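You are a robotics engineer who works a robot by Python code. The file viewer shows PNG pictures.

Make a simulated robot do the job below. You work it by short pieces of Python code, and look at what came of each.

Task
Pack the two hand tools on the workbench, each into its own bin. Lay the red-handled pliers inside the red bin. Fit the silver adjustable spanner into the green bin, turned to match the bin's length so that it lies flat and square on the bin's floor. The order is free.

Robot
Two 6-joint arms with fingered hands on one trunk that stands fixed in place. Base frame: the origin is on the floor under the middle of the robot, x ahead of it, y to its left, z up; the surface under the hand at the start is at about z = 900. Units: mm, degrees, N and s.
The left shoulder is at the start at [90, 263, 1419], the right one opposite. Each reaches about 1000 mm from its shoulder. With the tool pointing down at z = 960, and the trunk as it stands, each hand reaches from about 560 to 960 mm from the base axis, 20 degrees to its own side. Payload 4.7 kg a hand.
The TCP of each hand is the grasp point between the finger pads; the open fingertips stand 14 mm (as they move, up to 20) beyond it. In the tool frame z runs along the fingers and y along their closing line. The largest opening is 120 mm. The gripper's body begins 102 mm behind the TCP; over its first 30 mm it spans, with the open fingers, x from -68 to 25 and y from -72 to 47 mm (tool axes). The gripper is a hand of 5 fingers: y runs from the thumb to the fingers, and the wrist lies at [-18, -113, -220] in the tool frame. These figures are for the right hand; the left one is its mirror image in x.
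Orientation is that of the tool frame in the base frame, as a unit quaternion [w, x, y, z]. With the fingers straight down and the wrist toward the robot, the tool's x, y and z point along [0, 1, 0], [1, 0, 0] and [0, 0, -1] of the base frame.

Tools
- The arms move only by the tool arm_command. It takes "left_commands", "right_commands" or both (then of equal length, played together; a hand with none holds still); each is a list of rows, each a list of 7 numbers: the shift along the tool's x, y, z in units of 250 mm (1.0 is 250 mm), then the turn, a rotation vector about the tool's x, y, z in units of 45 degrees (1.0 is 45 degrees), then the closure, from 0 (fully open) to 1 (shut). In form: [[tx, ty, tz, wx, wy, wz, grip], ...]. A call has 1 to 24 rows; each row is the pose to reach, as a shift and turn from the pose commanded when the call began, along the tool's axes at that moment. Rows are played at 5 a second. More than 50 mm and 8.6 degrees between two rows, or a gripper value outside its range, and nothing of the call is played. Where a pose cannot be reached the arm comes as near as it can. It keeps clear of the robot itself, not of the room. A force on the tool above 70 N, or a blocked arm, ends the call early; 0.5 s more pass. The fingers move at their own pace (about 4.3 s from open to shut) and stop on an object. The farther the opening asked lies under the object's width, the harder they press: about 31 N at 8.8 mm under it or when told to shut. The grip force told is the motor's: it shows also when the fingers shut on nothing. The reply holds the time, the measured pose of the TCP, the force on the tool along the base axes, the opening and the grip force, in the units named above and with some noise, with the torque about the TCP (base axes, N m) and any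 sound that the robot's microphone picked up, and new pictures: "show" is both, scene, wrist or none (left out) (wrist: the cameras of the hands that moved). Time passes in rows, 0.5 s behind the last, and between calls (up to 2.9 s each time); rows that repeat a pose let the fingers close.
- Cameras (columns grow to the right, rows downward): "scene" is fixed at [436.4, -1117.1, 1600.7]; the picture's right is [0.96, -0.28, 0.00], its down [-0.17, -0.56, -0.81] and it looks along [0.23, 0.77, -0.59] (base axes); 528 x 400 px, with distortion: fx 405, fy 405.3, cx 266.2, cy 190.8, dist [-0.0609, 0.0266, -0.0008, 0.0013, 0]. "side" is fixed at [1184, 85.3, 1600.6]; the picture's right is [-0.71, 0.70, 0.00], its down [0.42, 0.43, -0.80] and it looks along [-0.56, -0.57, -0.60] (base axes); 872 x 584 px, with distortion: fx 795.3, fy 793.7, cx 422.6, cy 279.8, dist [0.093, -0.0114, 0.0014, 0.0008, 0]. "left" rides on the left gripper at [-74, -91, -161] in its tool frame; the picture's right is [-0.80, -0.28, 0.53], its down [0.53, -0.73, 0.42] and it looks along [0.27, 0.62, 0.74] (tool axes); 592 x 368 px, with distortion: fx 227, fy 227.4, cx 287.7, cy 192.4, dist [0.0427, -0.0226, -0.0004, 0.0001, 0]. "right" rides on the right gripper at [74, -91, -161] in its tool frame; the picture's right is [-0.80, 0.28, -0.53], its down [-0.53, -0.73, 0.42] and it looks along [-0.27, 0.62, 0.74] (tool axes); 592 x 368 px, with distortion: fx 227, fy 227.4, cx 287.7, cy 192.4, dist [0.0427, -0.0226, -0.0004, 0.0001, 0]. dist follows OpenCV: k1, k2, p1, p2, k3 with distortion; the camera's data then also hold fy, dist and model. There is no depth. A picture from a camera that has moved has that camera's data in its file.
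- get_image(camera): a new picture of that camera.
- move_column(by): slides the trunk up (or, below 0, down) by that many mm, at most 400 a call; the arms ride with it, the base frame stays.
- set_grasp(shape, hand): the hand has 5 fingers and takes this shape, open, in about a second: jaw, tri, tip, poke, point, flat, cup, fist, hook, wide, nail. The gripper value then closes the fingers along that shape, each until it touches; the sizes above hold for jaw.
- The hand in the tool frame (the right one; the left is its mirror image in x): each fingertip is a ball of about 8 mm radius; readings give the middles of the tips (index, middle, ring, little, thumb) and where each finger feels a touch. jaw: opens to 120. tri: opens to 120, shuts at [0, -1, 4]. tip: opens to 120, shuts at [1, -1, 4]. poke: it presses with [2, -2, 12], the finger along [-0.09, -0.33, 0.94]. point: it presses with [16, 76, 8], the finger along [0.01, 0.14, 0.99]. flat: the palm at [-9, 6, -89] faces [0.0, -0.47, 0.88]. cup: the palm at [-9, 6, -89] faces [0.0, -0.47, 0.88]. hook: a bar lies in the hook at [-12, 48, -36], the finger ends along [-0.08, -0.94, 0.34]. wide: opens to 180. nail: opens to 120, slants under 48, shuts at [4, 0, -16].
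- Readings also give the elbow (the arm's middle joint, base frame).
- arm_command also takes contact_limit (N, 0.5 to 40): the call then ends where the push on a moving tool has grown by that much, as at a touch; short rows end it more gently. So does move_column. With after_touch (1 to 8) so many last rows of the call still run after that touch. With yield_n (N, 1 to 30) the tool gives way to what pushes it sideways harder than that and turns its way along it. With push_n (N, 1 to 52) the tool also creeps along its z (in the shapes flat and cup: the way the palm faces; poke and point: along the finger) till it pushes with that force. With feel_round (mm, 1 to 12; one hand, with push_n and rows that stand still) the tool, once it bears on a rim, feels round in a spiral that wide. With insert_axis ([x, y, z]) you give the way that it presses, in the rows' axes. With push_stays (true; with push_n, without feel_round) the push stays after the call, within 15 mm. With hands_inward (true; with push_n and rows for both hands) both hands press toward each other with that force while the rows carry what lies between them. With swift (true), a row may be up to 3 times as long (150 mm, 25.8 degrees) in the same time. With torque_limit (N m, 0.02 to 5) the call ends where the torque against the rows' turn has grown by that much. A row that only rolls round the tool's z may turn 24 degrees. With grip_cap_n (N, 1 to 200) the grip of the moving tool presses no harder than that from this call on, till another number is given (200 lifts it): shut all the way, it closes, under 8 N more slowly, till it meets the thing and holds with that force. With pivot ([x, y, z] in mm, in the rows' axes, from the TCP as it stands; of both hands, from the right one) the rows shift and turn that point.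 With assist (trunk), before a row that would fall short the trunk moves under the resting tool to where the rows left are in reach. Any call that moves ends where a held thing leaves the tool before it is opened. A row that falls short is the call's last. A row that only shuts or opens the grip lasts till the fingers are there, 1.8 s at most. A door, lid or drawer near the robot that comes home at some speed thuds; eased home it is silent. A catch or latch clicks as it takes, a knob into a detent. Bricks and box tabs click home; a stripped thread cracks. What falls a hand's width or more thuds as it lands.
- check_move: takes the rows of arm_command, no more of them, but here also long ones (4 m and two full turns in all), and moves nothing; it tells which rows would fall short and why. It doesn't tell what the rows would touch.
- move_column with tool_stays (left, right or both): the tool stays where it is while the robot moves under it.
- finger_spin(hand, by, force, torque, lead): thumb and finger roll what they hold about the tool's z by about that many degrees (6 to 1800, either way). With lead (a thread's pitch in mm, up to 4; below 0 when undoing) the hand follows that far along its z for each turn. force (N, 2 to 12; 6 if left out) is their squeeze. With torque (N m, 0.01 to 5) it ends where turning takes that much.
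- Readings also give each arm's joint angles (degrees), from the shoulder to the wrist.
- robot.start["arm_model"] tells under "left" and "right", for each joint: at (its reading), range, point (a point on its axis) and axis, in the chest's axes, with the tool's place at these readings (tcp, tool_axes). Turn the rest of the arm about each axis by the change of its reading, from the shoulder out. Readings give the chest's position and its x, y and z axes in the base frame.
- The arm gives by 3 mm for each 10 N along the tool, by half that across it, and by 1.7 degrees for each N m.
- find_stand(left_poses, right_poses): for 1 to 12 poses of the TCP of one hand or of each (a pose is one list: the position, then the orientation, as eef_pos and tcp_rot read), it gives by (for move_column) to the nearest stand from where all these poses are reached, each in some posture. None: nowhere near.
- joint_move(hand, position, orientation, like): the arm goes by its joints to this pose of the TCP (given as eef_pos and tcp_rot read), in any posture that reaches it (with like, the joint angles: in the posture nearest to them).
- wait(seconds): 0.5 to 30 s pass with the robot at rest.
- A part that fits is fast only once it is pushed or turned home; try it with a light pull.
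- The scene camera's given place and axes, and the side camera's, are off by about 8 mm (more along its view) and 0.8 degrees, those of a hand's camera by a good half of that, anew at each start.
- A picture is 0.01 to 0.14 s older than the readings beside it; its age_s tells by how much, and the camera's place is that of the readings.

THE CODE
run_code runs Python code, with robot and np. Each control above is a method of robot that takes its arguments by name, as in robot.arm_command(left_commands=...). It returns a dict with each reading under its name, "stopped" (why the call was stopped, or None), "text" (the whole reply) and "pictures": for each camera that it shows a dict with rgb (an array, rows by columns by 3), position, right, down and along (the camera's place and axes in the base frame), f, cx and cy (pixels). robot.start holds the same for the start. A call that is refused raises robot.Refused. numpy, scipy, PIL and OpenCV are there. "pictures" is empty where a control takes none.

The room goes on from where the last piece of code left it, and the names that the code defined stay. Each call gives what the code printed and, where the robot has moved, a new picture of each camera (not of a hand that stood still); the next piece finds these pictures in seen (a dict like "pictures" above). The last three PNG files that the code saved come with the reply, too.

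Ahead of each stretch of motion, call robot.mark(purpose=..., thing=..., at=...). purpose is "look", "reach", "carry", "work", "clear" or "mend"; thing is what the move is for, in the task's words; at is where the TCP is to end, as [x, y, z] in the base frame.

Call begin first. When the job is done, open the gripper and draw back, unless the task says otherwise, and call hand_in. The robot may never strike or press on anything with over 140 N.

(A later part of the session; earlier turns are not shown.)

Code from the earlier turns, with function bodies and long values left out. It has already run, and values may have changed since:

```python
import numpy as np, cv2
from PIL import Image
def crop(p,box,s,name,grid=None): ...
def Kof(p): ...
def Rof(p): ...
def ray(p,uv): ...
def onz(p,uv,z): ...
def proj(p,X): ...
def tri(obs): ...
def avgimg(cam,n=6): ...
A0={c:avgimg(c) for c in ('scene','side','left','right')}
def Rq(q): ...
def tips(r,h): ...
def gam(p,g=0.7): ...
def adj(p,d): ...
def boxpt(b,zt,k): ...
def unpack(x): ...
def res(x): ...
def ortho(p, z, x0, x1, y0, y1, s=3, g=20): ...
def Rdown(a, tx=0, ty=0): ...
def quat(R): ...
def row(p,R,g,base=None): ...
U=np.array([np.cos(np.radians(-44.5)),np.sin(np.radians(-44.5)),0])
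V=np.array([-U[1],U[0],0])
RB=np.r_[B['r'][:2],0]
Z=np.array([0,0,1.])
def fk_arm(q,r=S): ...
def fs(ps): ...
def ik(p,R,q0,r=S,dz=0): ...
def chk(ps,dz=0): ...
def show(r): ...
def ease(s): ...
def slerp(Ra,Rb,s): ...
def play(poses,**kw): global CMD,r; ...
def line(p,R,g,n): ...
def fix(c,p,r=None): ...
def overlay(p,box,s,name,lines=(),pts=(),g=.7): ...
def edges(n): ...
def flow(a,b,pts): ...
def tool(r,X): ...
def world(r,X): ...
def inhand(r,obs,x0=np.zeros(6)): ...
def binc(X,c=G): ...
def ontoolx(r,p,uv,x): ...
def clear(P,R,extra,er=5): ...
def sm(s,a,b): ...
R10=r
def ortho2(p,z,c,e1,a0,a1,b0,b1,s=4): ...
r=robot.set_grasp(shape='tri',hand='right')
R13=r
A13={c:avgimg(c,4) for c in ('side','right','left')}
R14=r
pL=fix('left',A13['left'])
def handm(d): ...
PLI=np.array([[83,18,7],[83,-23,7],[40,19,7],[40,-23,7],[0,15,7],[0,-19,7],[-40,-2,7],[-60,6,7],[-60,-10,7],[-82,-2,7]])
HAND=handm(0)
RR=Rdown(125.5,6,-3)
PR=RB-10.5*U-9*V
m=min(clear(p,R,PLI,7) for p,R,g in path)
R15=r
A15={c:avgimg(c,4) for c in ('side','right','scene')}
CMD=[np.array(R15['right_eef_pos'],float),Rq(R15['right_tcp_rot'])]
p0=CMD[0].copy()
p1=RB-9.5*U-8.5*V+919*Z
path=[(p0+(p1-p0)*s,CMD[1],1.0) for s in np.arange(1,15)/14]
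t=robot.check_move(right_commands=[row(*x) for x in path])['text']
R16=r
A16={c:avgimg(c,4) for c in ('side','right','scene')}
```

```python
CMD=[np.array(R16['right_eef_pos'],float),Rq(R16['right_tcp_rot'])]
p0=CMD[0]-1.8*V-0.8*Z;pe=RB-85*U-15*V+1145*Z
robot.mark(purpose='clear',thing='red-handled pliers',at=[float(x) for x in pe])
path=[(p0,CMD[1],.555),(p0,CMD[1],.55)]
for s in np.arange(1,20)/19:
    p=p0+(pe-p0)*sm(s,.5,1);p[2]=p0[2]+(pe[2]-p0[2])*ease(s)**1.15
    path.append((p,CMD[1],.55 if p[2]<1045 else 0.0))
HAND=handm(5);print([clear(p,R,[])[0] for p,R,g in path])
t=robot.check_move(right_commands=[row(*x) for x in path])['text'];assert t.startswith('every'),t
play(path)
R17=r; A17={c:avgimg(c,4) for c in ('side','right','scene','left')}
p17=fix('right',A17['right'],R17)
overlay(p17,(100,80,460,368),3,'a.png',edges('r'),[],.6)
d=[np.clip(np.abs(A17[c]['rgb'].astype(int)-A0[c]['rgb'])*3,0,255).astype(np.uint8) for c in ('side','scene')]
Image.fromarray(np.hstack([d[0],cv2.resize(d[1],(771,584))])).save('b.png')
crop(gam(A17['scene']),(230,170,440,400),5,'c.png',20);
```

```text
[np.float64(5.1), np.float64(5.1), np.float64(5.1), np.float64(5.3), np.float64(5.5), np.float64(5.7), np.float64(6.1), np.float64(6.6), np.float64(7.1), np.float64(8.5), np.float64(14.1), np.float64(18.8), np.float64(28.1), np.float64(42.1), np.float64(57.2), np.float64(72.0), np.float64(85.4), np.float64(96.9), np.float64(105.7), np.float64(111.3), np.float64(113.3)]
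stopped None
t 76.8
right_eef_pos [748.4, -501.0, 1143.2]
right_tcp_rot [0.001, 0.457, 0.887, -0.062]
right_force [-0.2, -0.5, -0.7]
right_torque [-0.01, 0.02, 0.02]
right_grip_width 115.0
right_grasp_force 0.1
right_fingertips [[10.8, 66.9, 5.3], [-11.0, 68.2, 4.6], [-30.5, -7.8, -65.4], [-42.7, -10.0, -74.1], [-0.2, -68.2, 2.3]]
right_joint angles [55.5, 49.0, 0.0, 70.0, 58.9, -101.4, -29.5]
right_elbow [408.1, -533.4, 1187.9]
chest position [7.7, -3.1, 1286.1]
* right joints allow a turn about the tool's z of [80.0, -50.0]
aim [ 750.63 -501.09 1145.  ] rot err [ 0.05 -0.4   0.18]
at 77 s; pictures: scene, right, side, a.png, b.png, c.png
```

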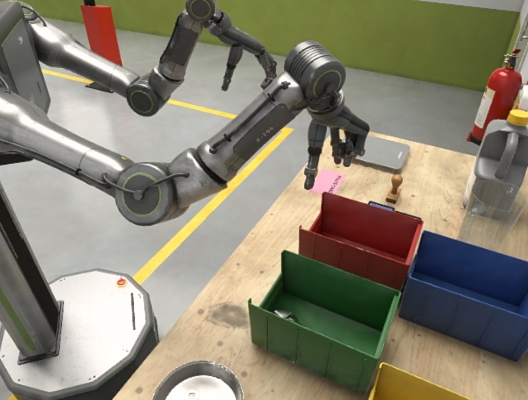

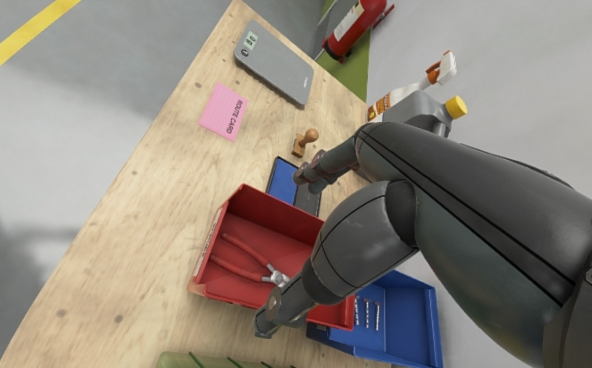

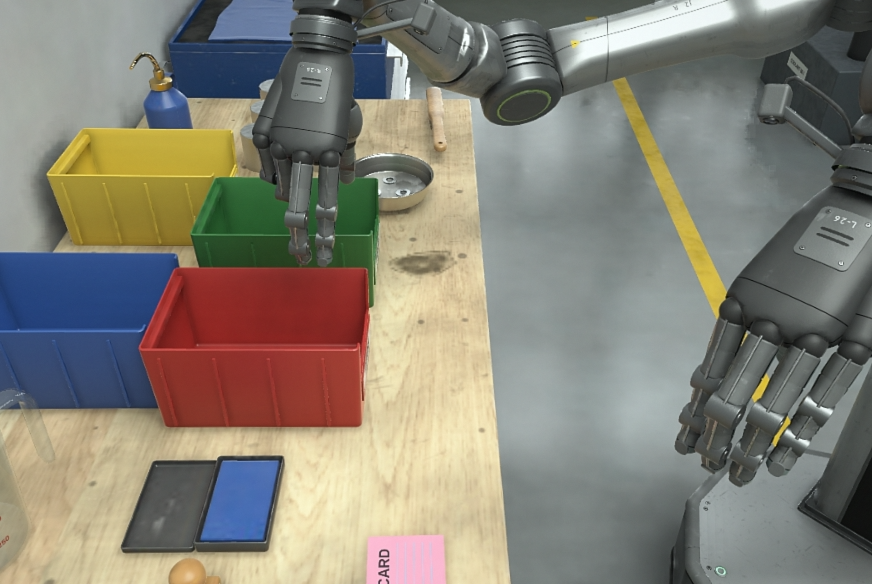

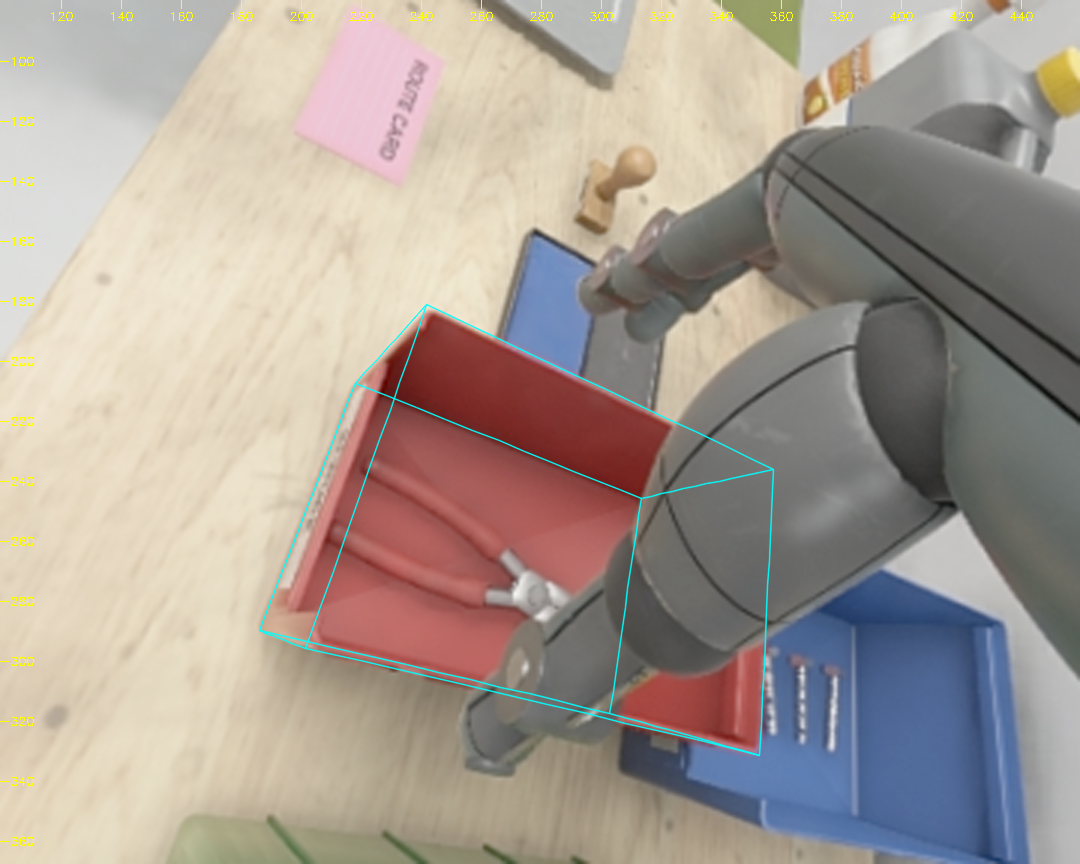

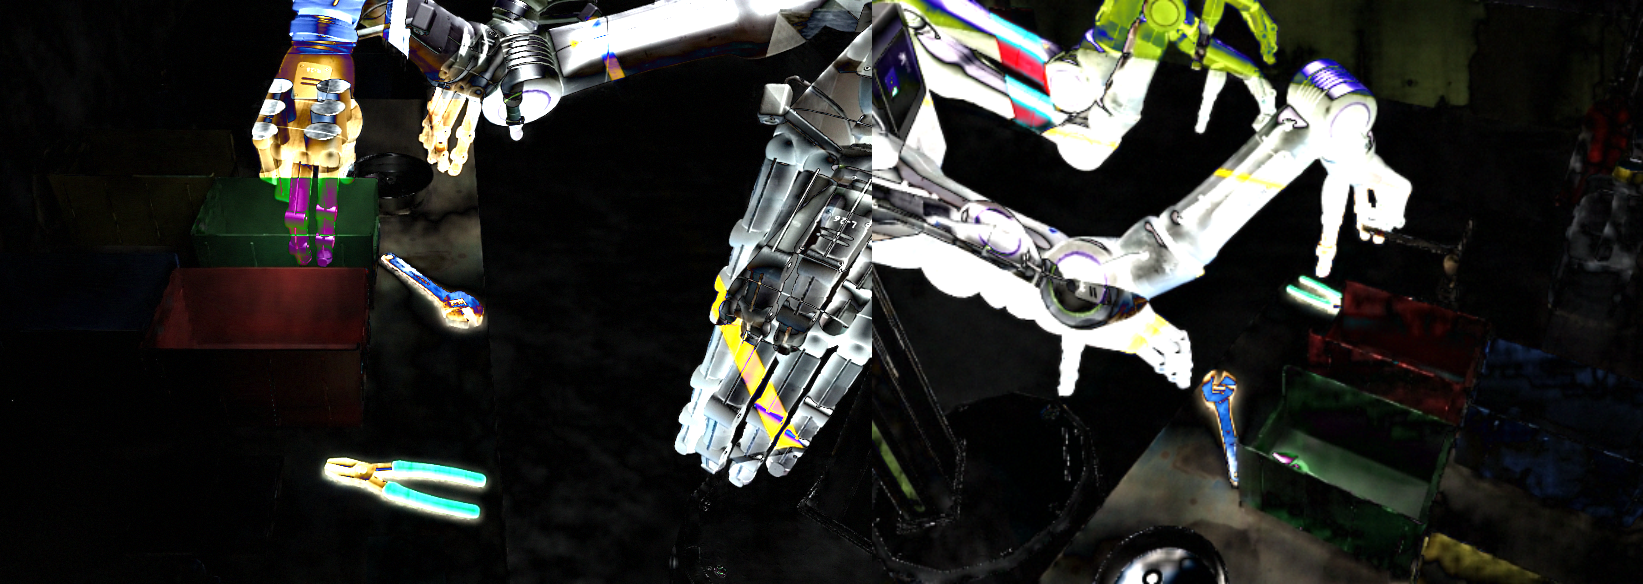

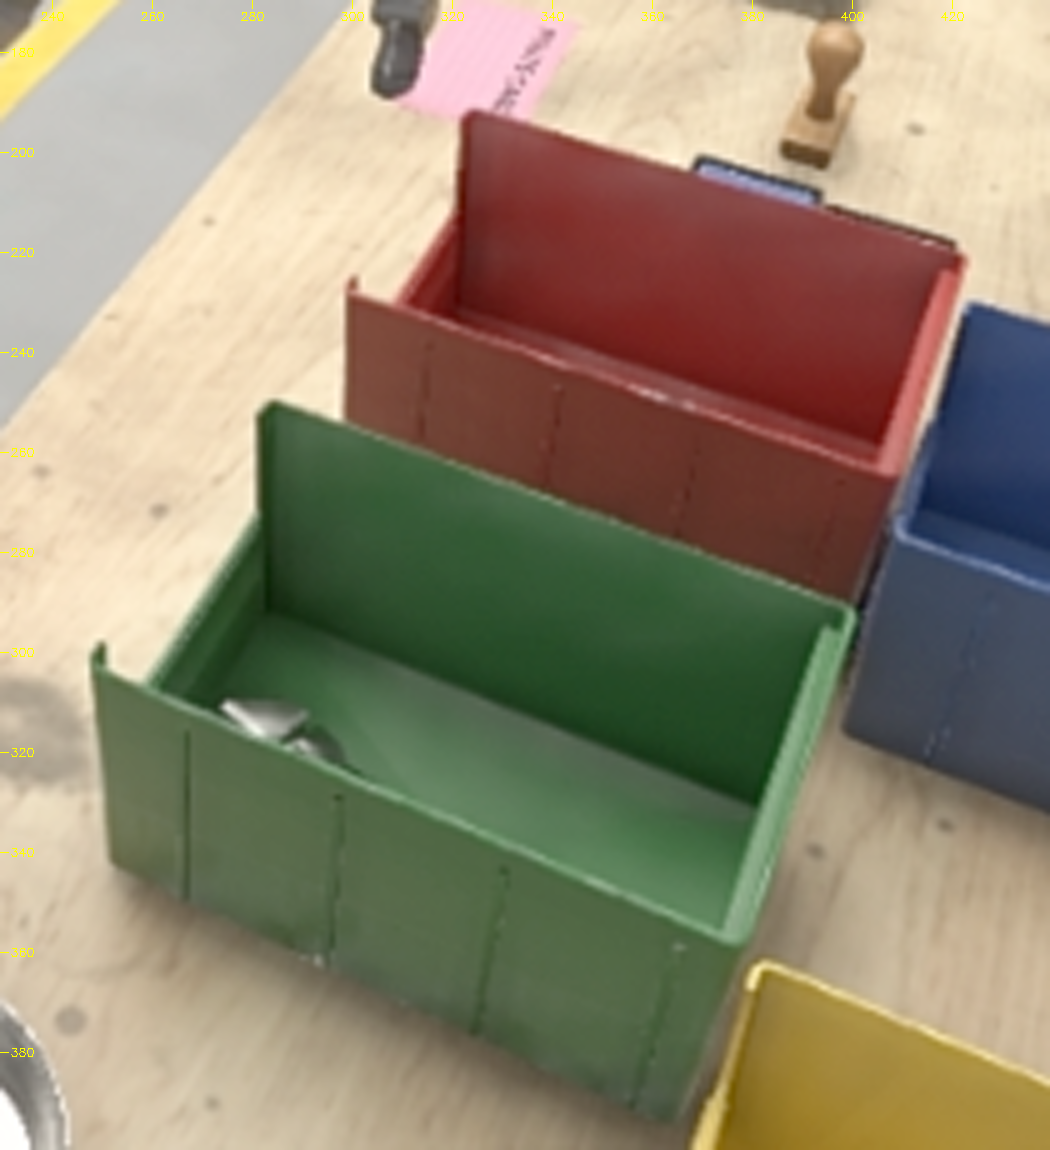

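Request:
hand_in()

```text
Handed in.
```

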